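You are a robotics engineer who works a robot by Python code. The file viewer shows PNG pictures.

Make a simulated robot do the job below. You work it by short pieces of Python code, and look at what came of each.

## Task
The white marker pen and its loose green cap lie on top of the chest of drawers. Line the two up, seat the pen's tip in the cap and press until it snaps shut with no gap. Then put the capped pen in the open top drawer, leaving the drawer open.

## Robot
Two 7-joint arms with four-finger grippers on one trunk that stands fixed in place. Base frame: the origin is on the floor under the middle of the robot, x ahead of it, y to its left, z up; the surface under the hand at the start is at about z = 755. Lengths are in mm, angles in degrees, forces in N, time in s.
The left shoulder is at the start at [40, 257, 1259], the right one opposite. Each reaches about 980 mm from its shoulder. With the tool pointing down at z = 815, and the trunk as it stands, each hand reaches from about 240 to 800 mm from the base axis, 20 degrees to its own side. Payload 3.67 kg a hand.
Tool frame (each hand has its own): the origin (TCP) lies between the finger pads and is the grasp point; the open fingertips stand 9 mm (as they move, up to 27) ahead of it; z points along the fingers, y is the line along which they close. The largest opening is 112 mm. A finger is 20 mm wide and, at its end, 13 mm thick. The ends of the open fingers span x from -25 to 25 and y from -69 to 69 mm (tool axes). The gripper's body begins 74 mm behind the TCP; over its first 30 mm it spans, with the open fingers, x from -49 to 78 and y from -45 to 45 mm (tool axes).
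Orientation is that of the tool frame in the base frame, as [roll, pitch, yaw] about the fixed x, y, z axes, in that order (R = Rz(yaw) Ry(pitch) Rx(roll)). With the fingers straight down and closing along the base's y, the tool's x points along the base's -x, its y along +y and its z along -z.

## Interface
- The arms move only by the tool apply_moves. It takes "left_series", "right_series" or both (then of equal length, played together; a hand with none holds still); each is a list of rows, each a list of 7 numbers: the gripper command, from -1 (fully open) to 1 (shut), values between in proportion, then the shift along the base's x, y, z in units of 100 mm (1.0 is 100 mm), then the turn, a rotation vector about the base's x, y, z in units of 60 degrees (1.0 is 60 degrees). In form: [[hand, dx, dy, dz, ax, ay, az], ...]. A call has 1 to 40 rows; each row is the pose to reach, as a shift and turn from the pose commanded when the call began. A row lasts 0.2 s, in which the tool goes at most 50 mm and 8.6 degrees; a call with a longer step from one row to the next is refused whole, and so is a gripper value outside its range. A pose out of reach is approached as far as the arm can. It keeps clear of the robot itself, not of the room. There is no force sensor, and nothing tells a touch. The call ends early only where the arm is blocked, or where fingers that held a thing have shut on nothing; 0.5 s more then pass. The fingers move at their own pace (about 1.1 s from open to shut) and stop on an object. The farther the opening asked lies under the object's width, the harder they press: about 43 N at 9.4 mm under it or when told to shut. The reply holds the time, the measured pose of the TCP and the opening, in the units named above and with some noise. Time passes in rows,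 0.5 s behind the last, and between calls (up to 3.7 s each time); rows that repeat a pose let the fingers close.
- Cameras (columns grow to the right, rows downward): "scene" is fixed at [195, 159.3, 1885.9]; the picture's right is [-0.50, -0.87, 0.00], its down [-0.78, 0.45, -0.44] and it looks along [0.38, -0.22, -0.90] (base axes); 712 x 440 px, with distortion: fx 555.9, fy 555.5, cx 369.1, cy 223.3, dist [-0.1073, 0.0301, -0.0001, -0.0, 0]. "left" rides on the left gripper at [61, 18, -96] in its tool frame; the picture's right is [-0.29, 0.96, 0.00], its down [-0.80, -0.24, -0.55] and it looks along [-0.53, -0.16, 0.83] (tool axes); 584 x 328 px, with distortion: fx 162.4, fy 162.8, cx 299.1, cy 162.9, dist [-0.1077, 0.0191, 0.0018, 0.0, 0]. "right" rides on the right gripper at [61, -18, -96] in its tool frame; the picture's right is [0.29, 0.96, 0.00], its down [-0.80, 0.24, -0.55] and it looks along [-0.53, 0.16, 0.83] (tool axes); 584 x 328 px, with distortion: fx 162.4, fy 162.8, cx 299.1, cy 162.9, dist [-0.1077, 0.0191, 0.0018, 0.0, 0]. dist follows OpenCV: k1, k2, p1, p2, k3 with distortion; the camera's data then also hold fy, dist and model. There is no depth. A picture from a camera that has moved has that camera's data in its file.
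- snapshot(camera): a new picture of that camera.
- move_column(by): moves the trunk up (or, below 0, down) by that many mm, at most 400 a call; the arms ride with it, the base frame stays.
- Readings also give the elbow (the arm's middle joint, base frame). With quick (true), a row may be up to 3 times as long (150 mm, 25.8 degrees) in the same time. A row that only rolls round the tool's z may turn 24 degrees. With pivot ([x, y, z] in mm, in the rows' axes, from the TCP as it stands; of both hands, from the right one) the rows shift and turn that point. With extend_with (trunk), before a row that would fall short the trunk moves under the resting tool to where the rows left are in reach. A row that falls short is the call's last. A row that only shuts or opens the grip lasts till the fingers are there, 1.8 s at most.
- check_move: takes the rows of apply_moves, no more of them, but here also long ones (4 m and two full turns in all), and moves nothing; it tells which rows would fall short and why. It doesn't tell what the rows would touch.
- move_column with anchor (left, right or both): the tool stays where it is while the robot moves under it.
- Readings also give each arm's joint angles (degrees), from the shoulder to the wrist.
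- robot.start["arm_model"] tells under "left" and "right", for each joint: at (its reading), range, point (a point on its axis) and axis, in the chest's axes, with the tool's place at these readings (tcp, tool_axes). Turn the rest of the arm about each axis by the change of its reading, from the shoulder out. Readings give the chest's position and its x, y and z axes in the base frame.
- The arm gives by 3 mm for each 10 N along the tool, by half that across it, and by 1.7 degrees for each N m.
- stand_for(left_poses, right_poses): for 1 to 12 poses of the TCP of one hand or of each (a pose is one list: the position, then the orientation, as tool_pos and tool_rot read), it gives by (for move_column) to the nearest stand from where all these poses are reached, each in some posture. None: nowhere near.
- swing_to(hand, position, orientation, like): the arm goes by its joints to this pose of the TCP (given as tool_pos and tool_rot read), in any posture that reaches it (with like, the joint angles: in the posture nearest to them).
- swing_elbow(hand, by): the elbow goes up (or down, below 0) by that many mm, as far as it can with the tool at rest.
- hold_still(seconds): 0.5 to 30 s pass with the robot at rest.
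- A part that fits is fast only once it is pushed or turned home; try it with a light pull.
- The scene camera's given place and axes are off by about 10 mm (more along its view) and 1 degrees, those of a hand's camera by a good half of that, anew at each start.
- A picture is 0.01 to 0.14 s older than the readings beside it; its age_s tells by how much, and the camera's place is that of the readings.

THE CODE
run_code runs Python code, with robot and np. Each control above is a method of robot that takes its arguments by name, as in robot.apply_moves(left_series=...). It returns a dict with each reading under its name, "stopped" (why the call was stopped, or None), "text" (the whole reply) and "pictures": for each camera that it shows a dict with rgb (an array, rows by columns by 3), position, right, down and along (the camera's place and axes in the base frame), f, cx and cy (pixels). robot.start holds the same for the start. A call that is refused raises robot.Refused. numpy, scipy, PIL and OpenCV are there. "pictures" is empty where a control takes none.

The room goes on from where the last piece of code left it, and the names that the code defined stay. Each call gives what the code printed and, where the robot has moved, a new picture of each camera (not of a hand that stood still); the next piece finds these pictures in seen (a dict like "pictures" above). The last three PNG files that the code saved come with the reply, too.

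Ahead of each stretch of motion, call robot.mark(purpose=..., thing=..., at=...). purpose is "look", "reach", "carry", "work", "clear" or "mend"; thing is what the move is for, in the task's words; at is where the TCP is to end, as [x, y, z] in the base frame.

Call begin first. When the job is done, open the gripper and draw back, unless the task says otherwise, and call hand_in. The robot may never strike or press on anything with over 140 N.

Request:
begin()

```text
The code runs in /workdir/runs/start0.
clock: 0.0
left_tool_pos: [577.1, 256.1, 1101.2]
left_tool_rot: [180.0, -0.1, -180.0]
left_finger_gap: 111.7
left_joint angles: [64.1, 45.1, -47.3, 99.6, 74.5, -115.3, 44.2]
left_elbow: [287.6, 489.5, 1163.1]
right_tool_pos: [498.7, -306.4, 1263.3]
right_tool_rot: [179.9, -0.1, 179.9]
right_finger_gap: 111.9
right_joint angles: [102.1, 61.2, -72.4, 105.0, -76.1, 115.2, -132.2]
right_elbow: [229.8, -551.9, 1310.8]
trunk travel left (down, up): [-380.0, 134.0]
chest position: [6.5, -0.4, 1258.5]
chest axes: [[1.0, 0.0, -0.0045], [0.0, 1.0, 0.001], [0.0045, -0.001, 1.0]]
at 0 s; pictures: scene, right, left
```

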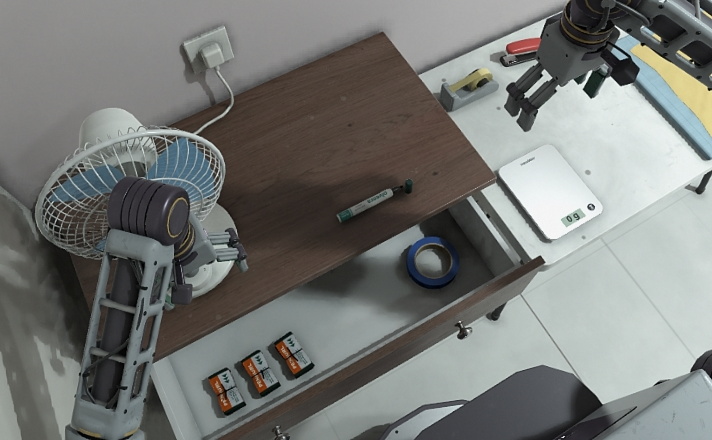

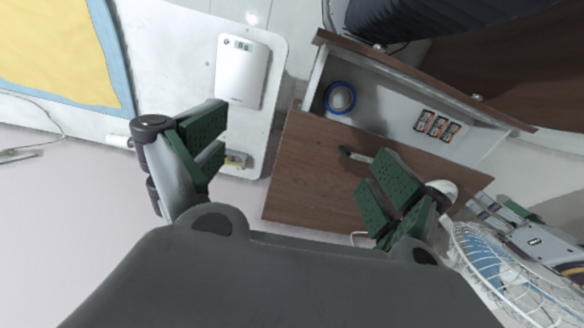

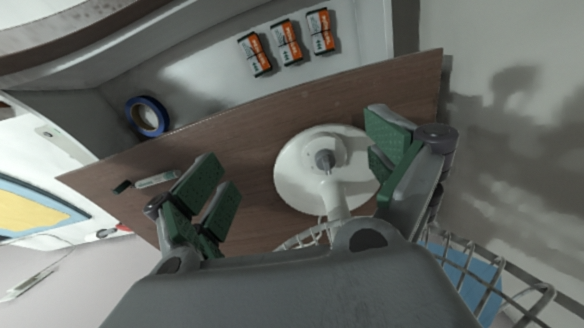

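```python
import cv2
from PIL import Image
s=robot.start
print(s.keys())
for k,p in s['pictures'].items():
    print(k,{a:(b if a!='rgb' else b.shape) for a,b in p.items()})
print(s['arm_model'])
def crop(p,x0,y0,x1,y1,sc,name):
    im=Image.fromarray(np.asarray(p['rgb']).astype(np.uint8)).crop((x0,y0,x1,y1)).resize((int((x1-x0)*sc),int((y1-y0)*sc)),Image.BICUBIC)
    im.save(name)
crop(s['pictures']['scene'],320,160,440,240,10,'a.png')
crop(s['pictures']['scene'],0,0,712,440,2,'b.png')
crop(s['pictures']['left'],90,140,210,220,8,'c.png')
```

```text
dict_keys(['stopped', 'text', 'clock', 'left_tool_pos', 'left_tool_rot', 'left_finger_gap', 'left_joint angles', 'left_elbow', 'right_tool_pos', 'right_tool_rot', 'right_finger_gap', 'right_joint angles', 'right_elbow', 'trunk travel left (down, up)', 'chest position', 'chest axes', 'pictures', 'arm_model'])
scene {'position': array([ 195. ,  159.3, 1885.9]), 'right': array([-0.4959, -0.8684,  0.    ]), 'down': array([-0.7813,  0.4462, -0.4365]), 'along': array([ 0.3791, -0.2165, -0.8997]), 'f': 555.9, 'cx': 369.1, 'cy': 223.3, 'fy': 555.5, 'dist': array([-1.073e-01,  3.010e-02, -1.000e-04, -0.000e+00,  0.000e+00]), 'model': 'radial', 'age_s': 0.067, 'rgb': (440, 712, 3)}
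right {'position': array([ 438.7, -324.4, 1358.8]), 'right': array([-0.2871,  0.9579,  0.0024]), 'down': array([0.7979, 0.2378, 0.5539]), 'along': array([ 0.53  ,  0.1609, -0.8326]), 'f': 162.4, 'cx': 299.1, 'cy': 162.9, 'fy': 162.8, 'dist': array([-0.1077,  0.0191,  0.0018,  0.    ,  0.    ]), 'model': 'radial', 'age_s': 0.027, 'rgb': (328, 584, 3)}
left {'position': array([ 515.3,  274. , 1199. ]), 'right': array([2.862e-01, 9.581e-01, 9.000e-04]), 'down': array([ 0.7986, -0.239 ,  0.5524]), 'along': array([ 0.5295, -0.1574, -0.8336]), 'f': 162.4, 'cx': 299.1, 'cy': 162.9, 'fy': 162.8, 'dist': array([-0.1077,  0.0191,  0.0018,  0.    ,  0.    ]), 'model': 'radial', 'age_s': 0.018, 'rgb': (328, 584, 3)}
{'left': {'at': [64.13, 45.06, -47.31, 99.6, 74.48, -115.29, 44.18], 'range': [[-66.0, 170.0], [-23.0, 147.0], [-147.0, 147.0], [2.0, 144.0], [-164.0, 164.0], [-115.0, 115.0], [-172.0, 172.0]], 'point': [[34.3, 182.3, 0.9], [34.3, 257.8, 0.8], [101.5, 332.4, -31.5], [282.8, 489.7, -94.2], [389.8, 429.0, -46.6], [565.1, 258.0, 71.0], [565.5, 257.9, 16.0]], 'axis': [[0.0, -1.0, 0.001], [0.4322, 0.0009, 0.9018], [-0.637, -0.7075, 0.306], [0.1151, -0.4799, -0.8698], [-0.6454, 0.6295, -0.4327], [-0.6968, -0.7173, -0.0042], [-0.0073, 0.0012, 1.0]], 'slides': [False, False, False, False, False, False, False], 'tcp': [566.7, 257.7, -150.5], 'tool_axes': [[-1.0, -0.0001, -0.0073], [-0.0001, 1.0, -0.0012], [0.0073, -0.0012, -1.0]]}, 'right': {'at': [102.1, 61.2, -72.4, 104.96, -76.12, 115.24, -132.18], 'range': [[-66.0, 170.0], [-23.0, 147.0], [-147.0, 147.0], [2.0, 144.0], [-164.0, 164.0], [-115.0, 115.0], [-172.0, 172.0]], 'point': [[34.3, -179.8, 1.3], [34.3, -255.3, 1.3], [83.9, -347.7, 12.3], [224.0, -548.4, 53.2], [322.2, -486.2, 115.5], [486.4, -304.1, 232.6], [486.8, -304.1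, 177.6]], 'axis': [[0.0, -1.0, 0.001], [0.2141, -0.001, -0.9768], [0.4706, -0.8762, 0.104], [-0.4629, -0.1448, 0.8745], [0.6042, 0.6703, 0.4308], [-0.7407, 0.6718, -0.0064], [0.008, -0.0007, -1.0]], 'slides': [False, False, False, False, False, False, False], 'tcp': [488.2, -304.3, 11.1], 'tool_axes': [[-1.0, 0.0005, -0.008], [0.0006, 1.0, -0.0007], [0.008, -0.0007, -1.0]]}}
at 0 s; pictures: a.png, b.png, c.png
```

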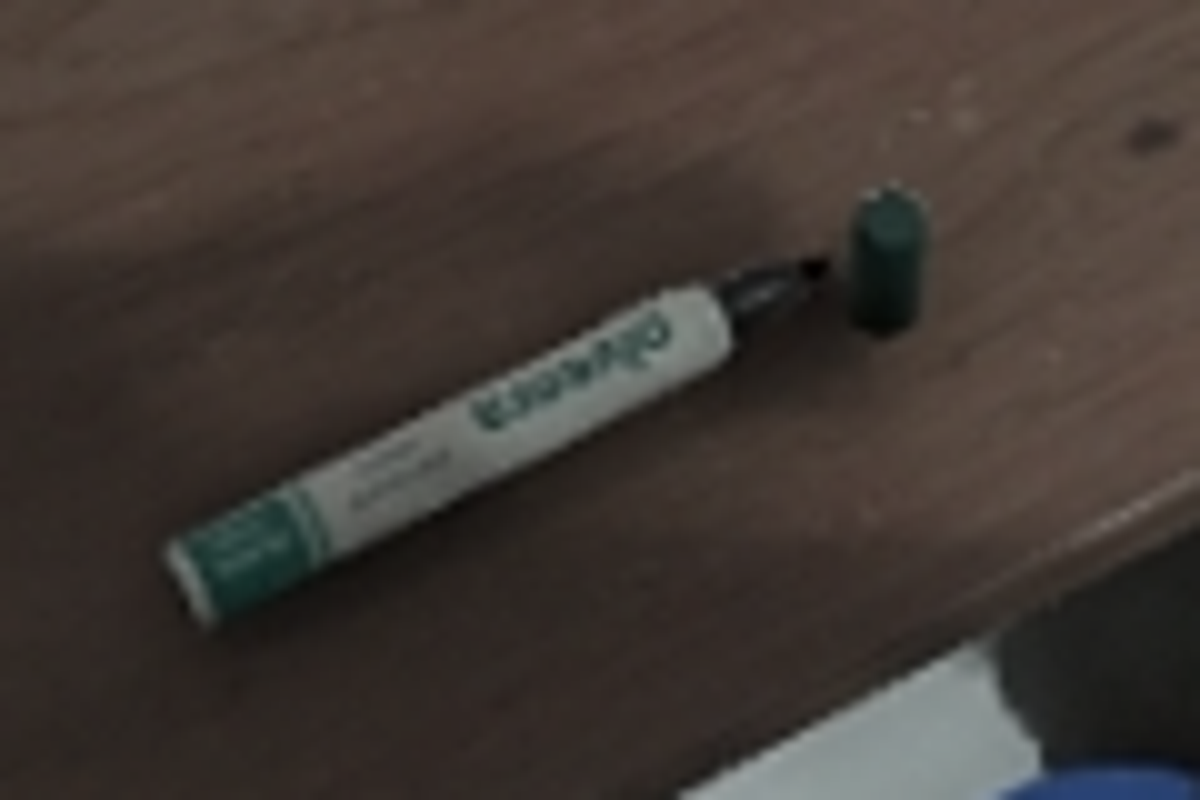

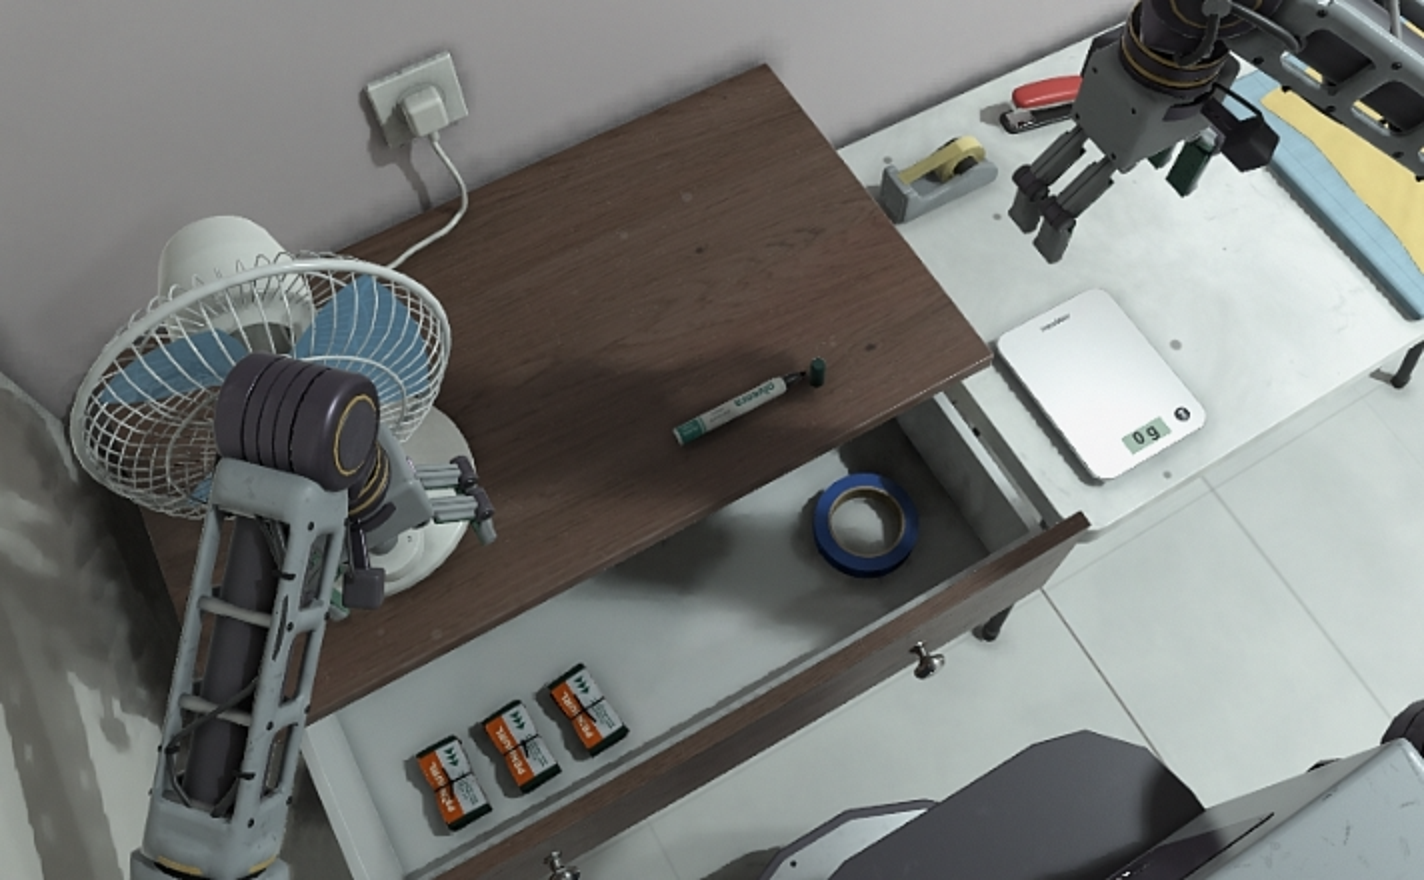

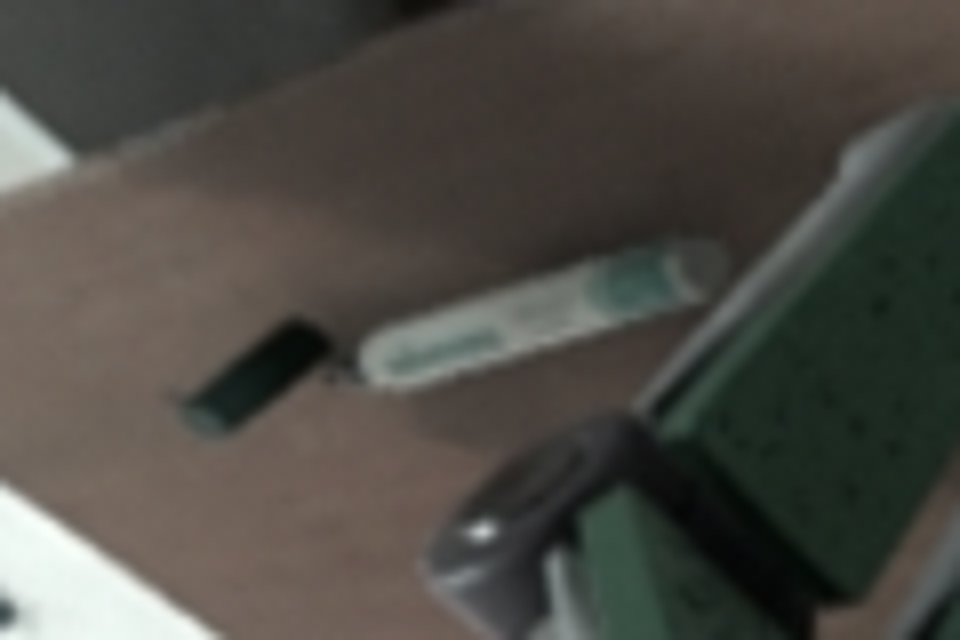

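```python
from scipy.spatial.transform import Rotation as Rot
np.set_printoptions(precision=2,suppress=True)
def KD(p):
    return np.array([[p['f'],0,p['cx']],[0,p['fy'],p['cy']],[0,0,1.]]),np.array(p['dist'],float)
def camR(p): return np.stack([p['right'],p['down'],p['along']],1)
def ray(p,u,v):
    K,D=KD(p)
    q=cv2.undistortPointsIter(np.array([[[u,v]]],float),K,D,None,None,(cv2.TERM_CRITERIA_COUNT|cv2.TERM_CRITERIA_EPS,100,1e-9))[0,0]
    d=camR(p)@np.array([q[0],q[1],1]); return np.array(p['position'],float),d/np.linalg.norm(d)
def onz(p,u,v,z):
    o,d=ray(p,u,v); return o+d*(z-o[2])/d[2]
def proj(p,X):
    K,D=KD(p); X=np.atleast_2d(np.array(X,float))
    c=(X-p['position'])@camR(p)
    return cv2.projectPoints(c,np.zeros(3),np.zeros(3),K,D)[0][:,0]
def tri(rs):
    A=np.zeros((3,3));b=np.zeros(3)
    for o,d in rs:
        M=np.eye(3)-np.outer(d,d);A+=M;b+=M@o
    X=np.linalg.solve(A,b)
    return X,[round(float(np.linalg.norm(np.cross(X-o,d))),1) for o,d in rs]
P=s['pictures'];S=P['scene'];L=P['left'];Rr=P['right']
crop(Rr,310,120,400,180,10,'a.png')
crop(Rr,0,0,584,328,2.5,'b.png')
crop(L,0,0,584,328,2.5,'c.png')
def cc(x,y,x0,y0,sc): return x0+(x+.5)/sc-.5,y0+(y+.5)/sc-.5
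print('cap top',tri([ray(S,*cc(890,218,320,160,10)),ray(L,*cc(203,418,90,140,8))]))
print('cap base',tri([ray(S,*cc(882,305,320,160,10)),ray(L,*cc(305,338,90,140,8))]))
print('pen butt',tri([ray(S,*cc(188,585,320,160,10)),ray(L,*cc(700,268,90,140,8))]))
print('pen shoulder',tri([ray(S,*cc(718,318,320,160,10)),ray(L,*cc(380,360,90,140,8))]))
print('corner',tri([ray(S,495.5,179),ray(L,55,177),ray(Rr,289,109)]))
for n,uv in dict(butt=cc(188,585,320,160,10),sh=cc(718,318,320,160,10),tip=cc(830,265,320,160,10)).items(): print(n,onz(S,*uv,764))
```

```text
cap top (array([ 613.44, -166.19,  980.46]), [2.3, 2.3])
cap base (array([ 613.42, -166.69,  946.98]), [2.1, 2.1])
pen butt (array([626.99, -21.28, 948.7 ]), [1.1, 1.1])
pen shoulder (array([ 623.14, -135.17,  955.11]), [1.9, 1.9])
corner (array([ 548.12, -320.12,  954.4 ]), [5.7, 3.5, 4.3])
butt [713.53 -57.   764.  ]
sh [ 713.5  -195.97  764.  ]
tip [ 712.73 -225.76  764.  ]
at 0 s; pictures: a.png, b.png, c.png
```

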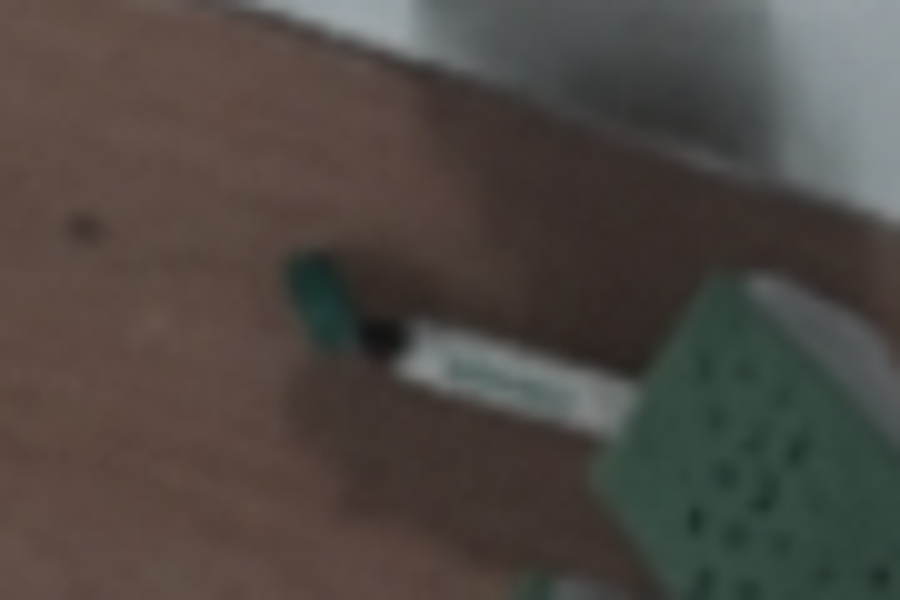

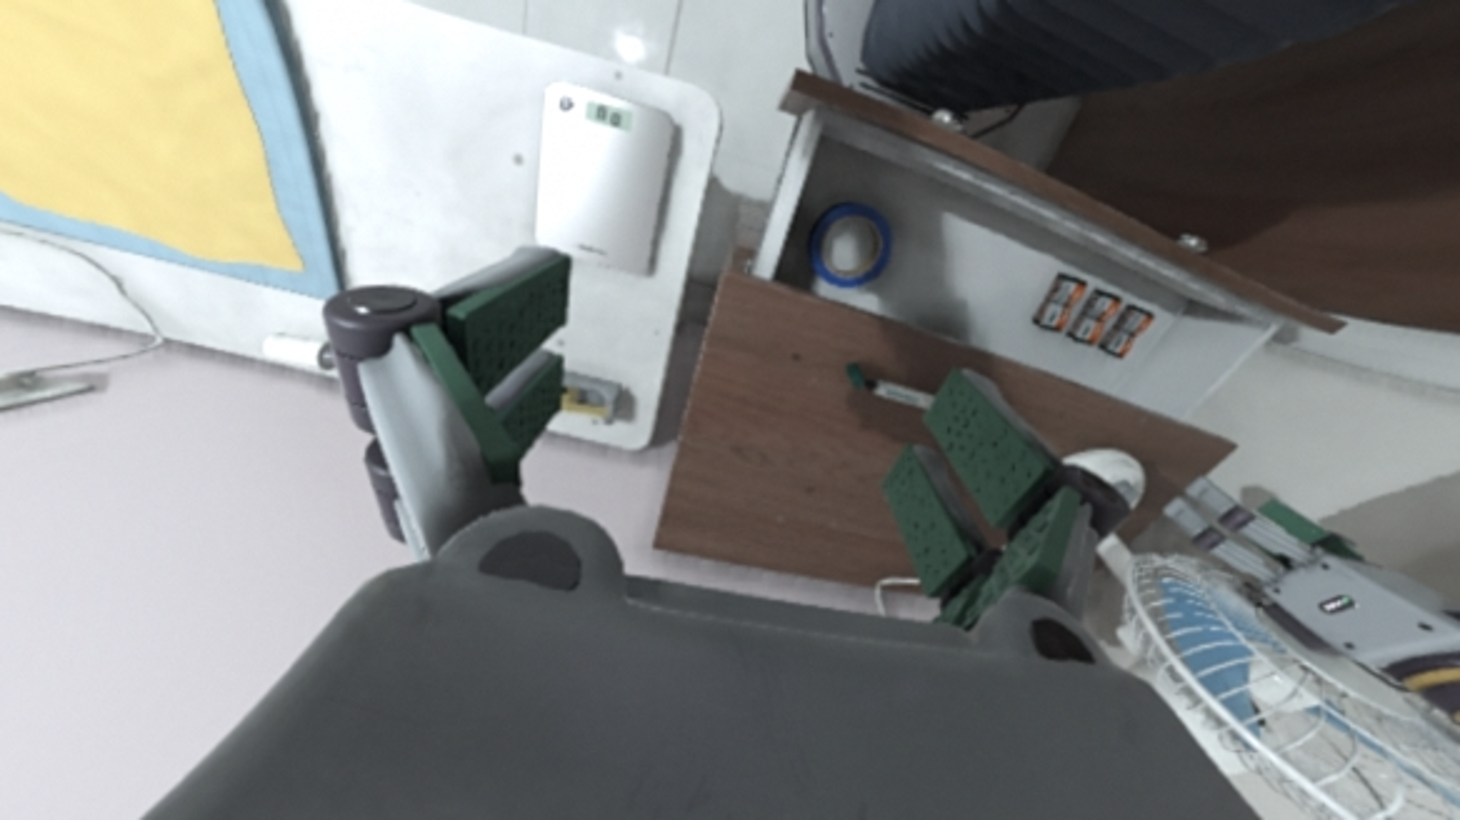

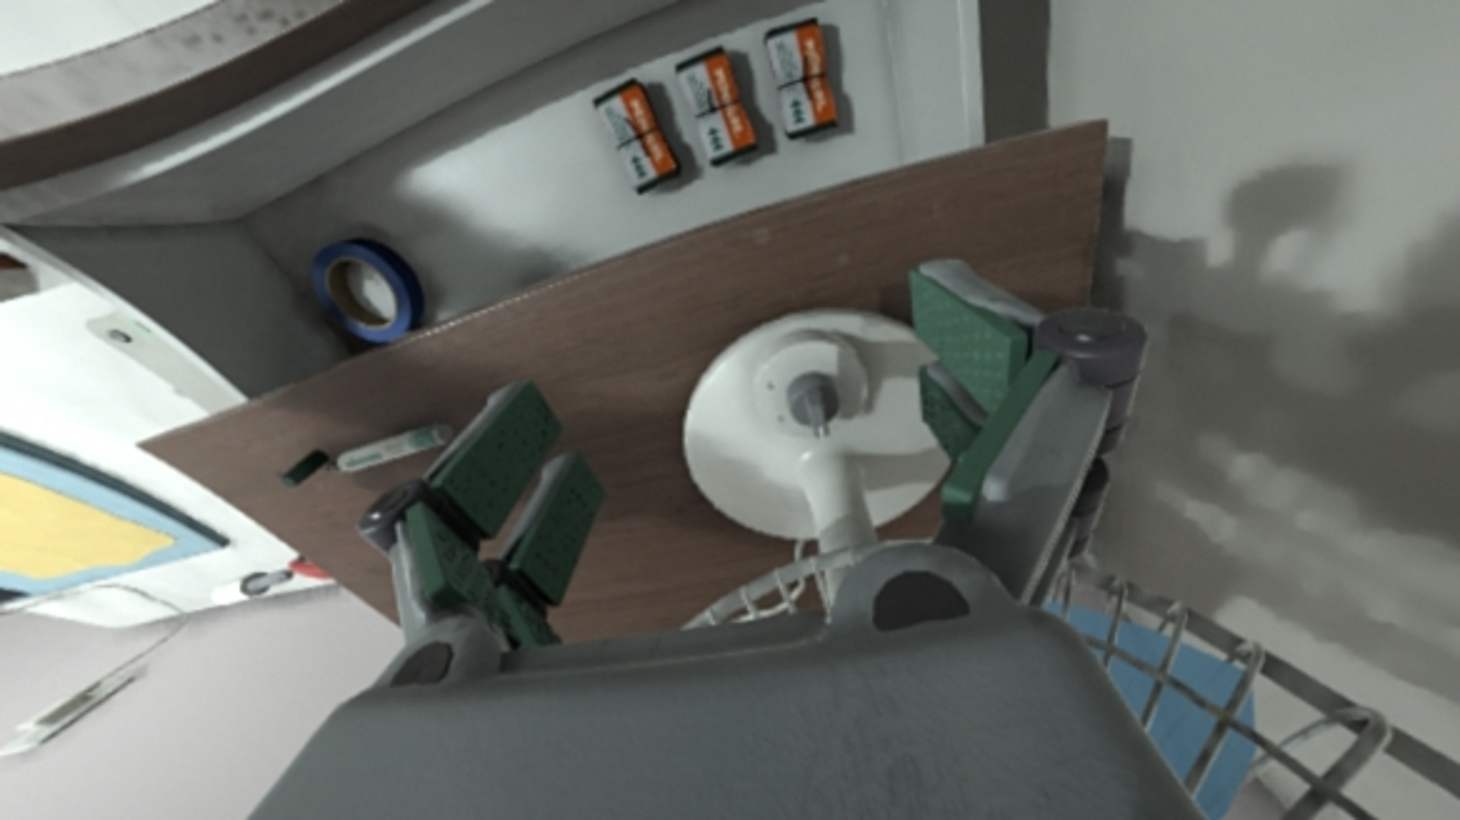

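```python
def avg(cam,n=6):
    ps=[robot.snapshot(camera=cam) for i in range(n)]
    pp=[q['pictures'][cam] for q in ps]
    p=dict(pp[-1]); p['rgb']=np.mean([np.asarray(q['rgb'],float) for q in pp],0)
    for k in ['position','right','down','along']: p[k]=np.mean([q[k] for q in pp],0)
    p['rd']=ps
    return p
S=avg('scene',4);L=avg('left',4);Rr=avg('right',4)
print(S['rd'][0]['text']); print([q.get('clock') for q in Rr['rd']])
print([q['pictures']['left']['position'] for q in L['rd']])
def crop(p,x0,y0,x1,y1,sc,name,g=1.0,pts=None):
    a=(255*(np.clip(np.asarray(p['rgb'],float),0,255)/255)**g).astype(np.uint8)
    im=np.array(Image.fromarray(a).crop((x0,y0,x1,y1)).resize((int((x1-x0)*sc),int((y1-y0)*sc)),Image.BICUBIC))
    if pts is not None:
        for u,v in pts: cv2.circle(im,(int(round((u-x0+.5)*sc-.5)),int(round((v-y0+.5)*sc-.5))),2,(255,0,0),-1)
    Image.fromarray(im).save(name)
crop(S,0,80,360,440,3.5,'a.png',.7)
crop(S,300,0,660,360,3.5,'b.png',.7)
crop(Rr,200,10,584,328,4,'c.png',.7)
```

```text
taken
[None, None, None, None]
[array([ 515.3,  274. , 1199. ]), array([ 515.3,  274. , 1199. ]), array([ 515.3,  274. , 1199. ]), array([ 515.3,  274. , 1199. ])]
at 0 s; pictures: a.png, b.png, c.png
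```

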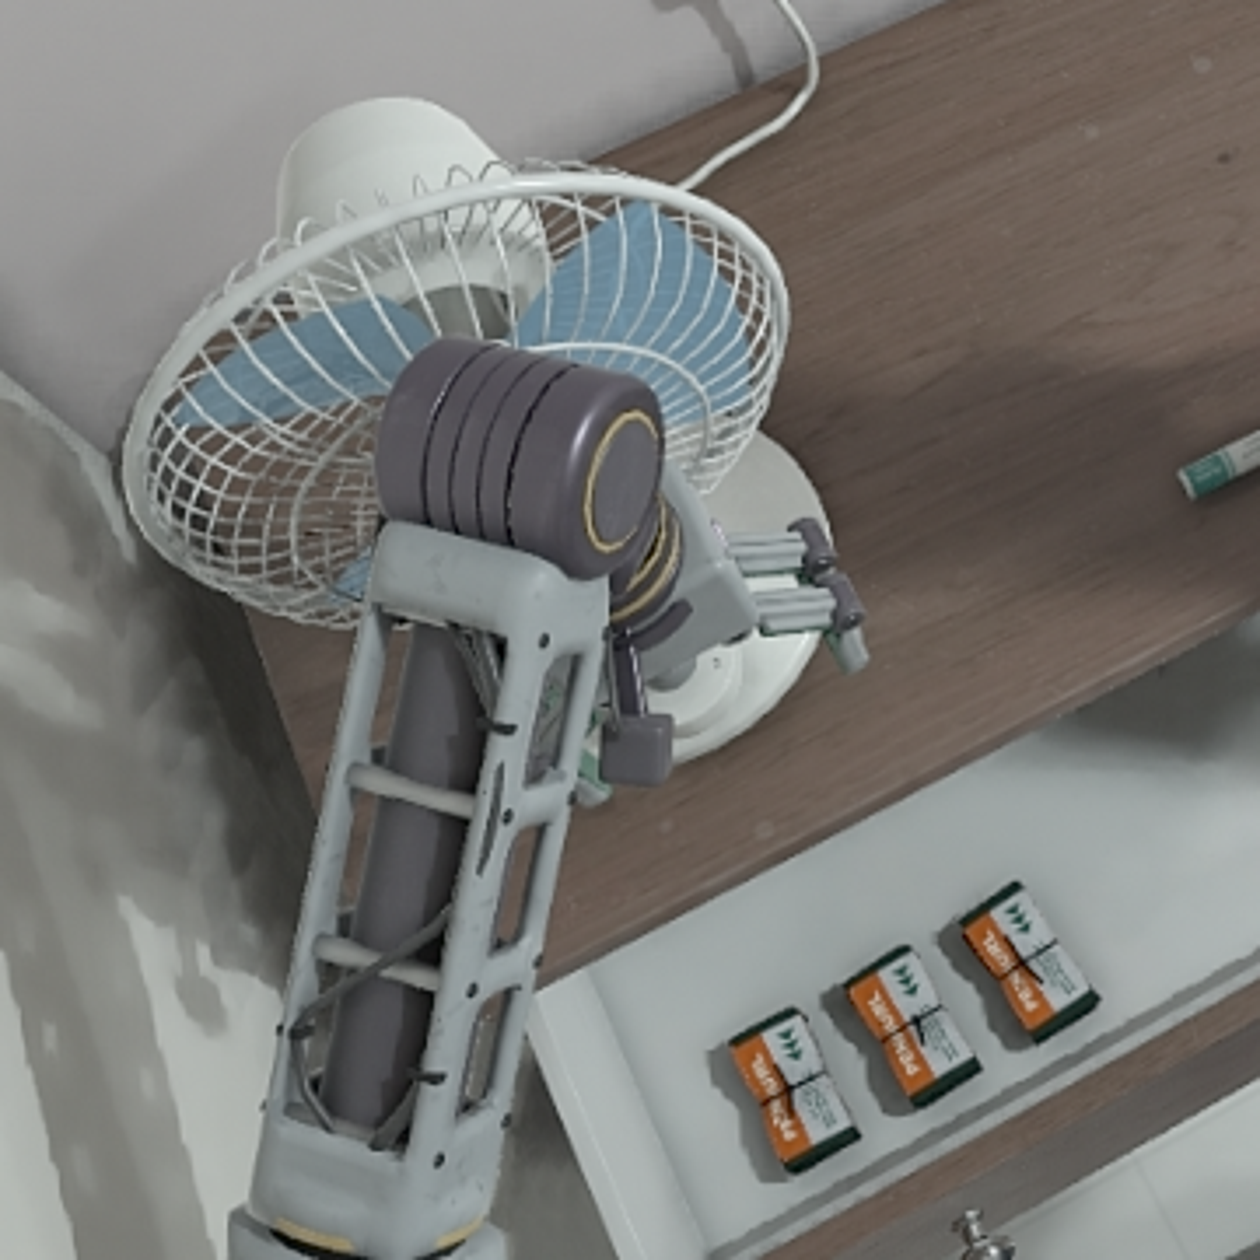

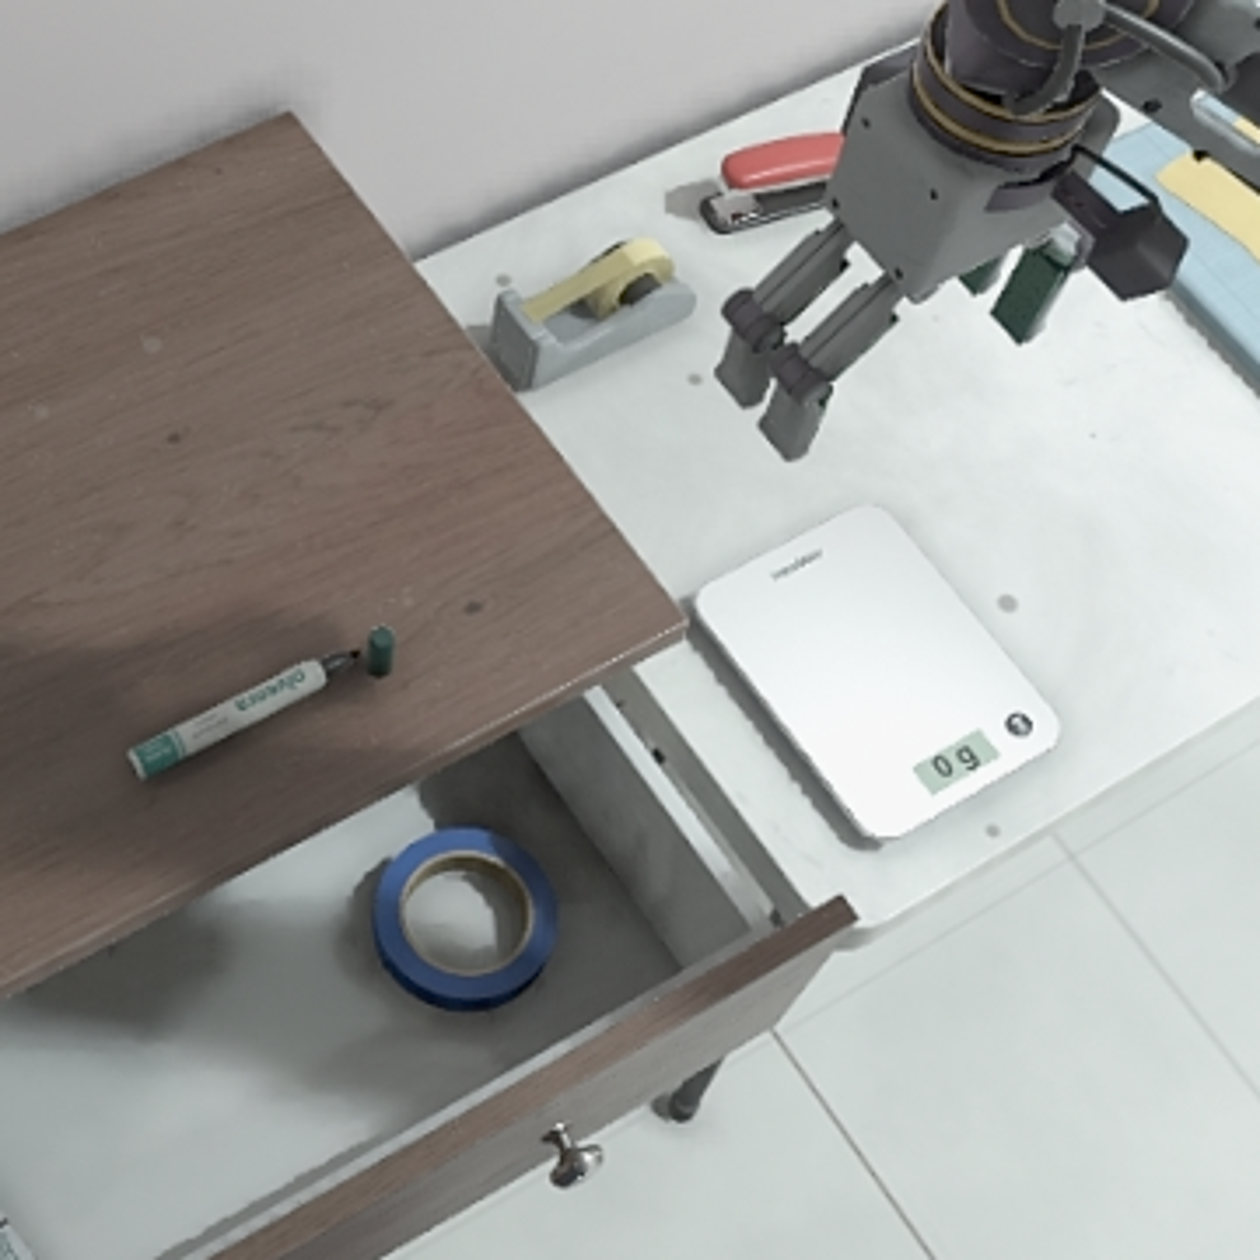

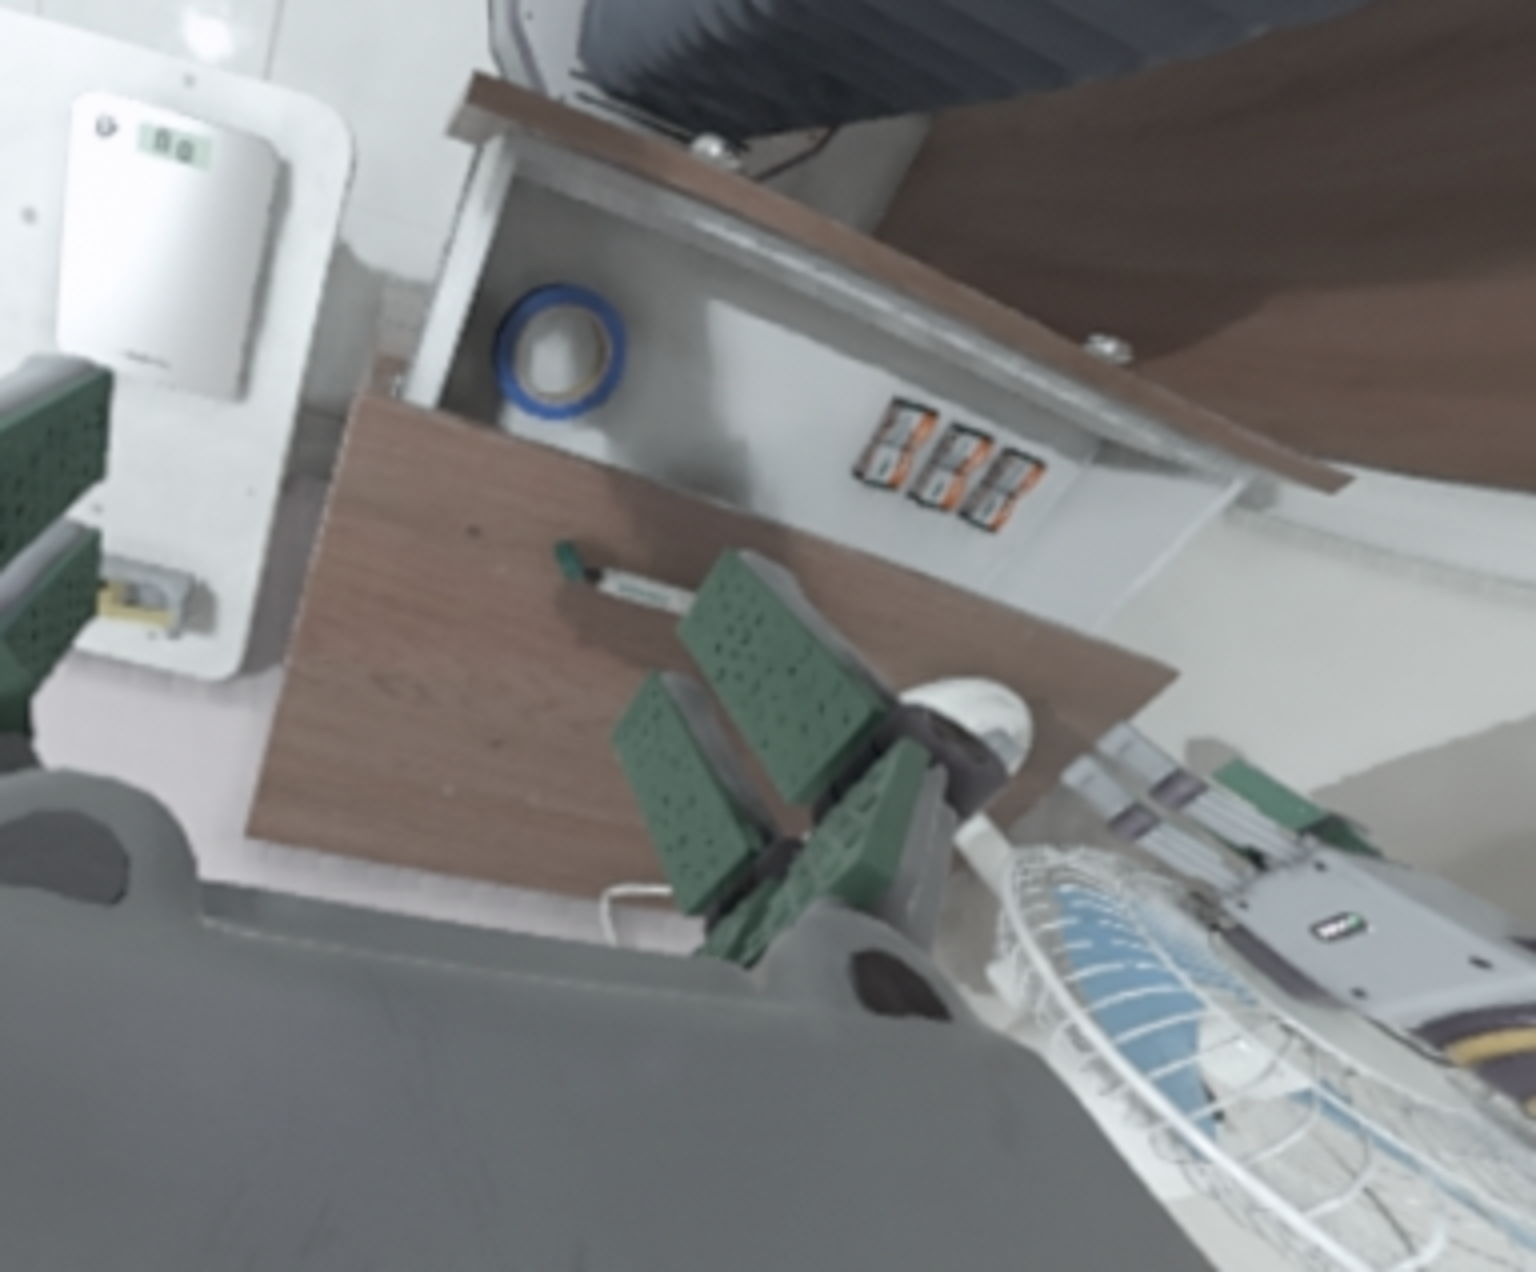

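```python
def Rm(rpy): return Rot.from_euler('xyz',rpy,degrees=True).as_matrix()
def toolcam(p,pos,rot):
    R=Rm(rot); q=dict(p)
    q['position']=R.T@(np.array(p['position'])-pos)
    for k in ['right','down','along']: q[k]=R.T@p[k]
    return q
Lt=toolcam(L,np.array(s['left_tool_pos']),s['left_tool_rot']);Rt=toolcam(Rr,np.array(s['right_tool_pos']),s['right_tool_rot'])
for t in (Lt,Rt): print(t['position'],np.round(camR(t).T,4).tolist())
tips=np.array([[x,y,9] for y in(-56,56) for x in (25,5,-5,-25)],float)
print(proj(Lt,tips),proj(Rt,tips))
crop(L,140,80,470,270,5,'a.png',.6,proj(Lt,tips))
crop(Rr,120,80,450,270,5,'b.png',.6,proj(Rt,tips))
crop(L,0,0,460,240,3.5,'c.png',.7)
```

```text
[ 61.97  17.9  -97.69] [[-0.2862, 0.9581, -0.0014], [-0.7976, -0.239, -0.5538], [-0.531, -0.1574, 0.8327]]
[ 60.14 -17.94 -95.43] [[0.2888, 0.9574, -0.0002], [-0.7965, 0.2402, -0.5549], [-0.5312, 0.1604, 0.832]]
[[219.7  147.24]
 [232.45 167.87]
 [238.24 177.08]
 [248.78 193.55]
 [370.74 103.79]
 [372.66 131.12]
 [373.37 143.16]
 [374.4  164.42]] [[225.95 101.5 ]
 [224.01 129.69]
 [223.31 142.07]
 [222.32 163.89]
 [380.54 146.55]
 [367.34 167.61]
 [361.34 176.99]
 [350.47 193.74]]
at 0 s; pictures: a.png, b.png, c.png
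```

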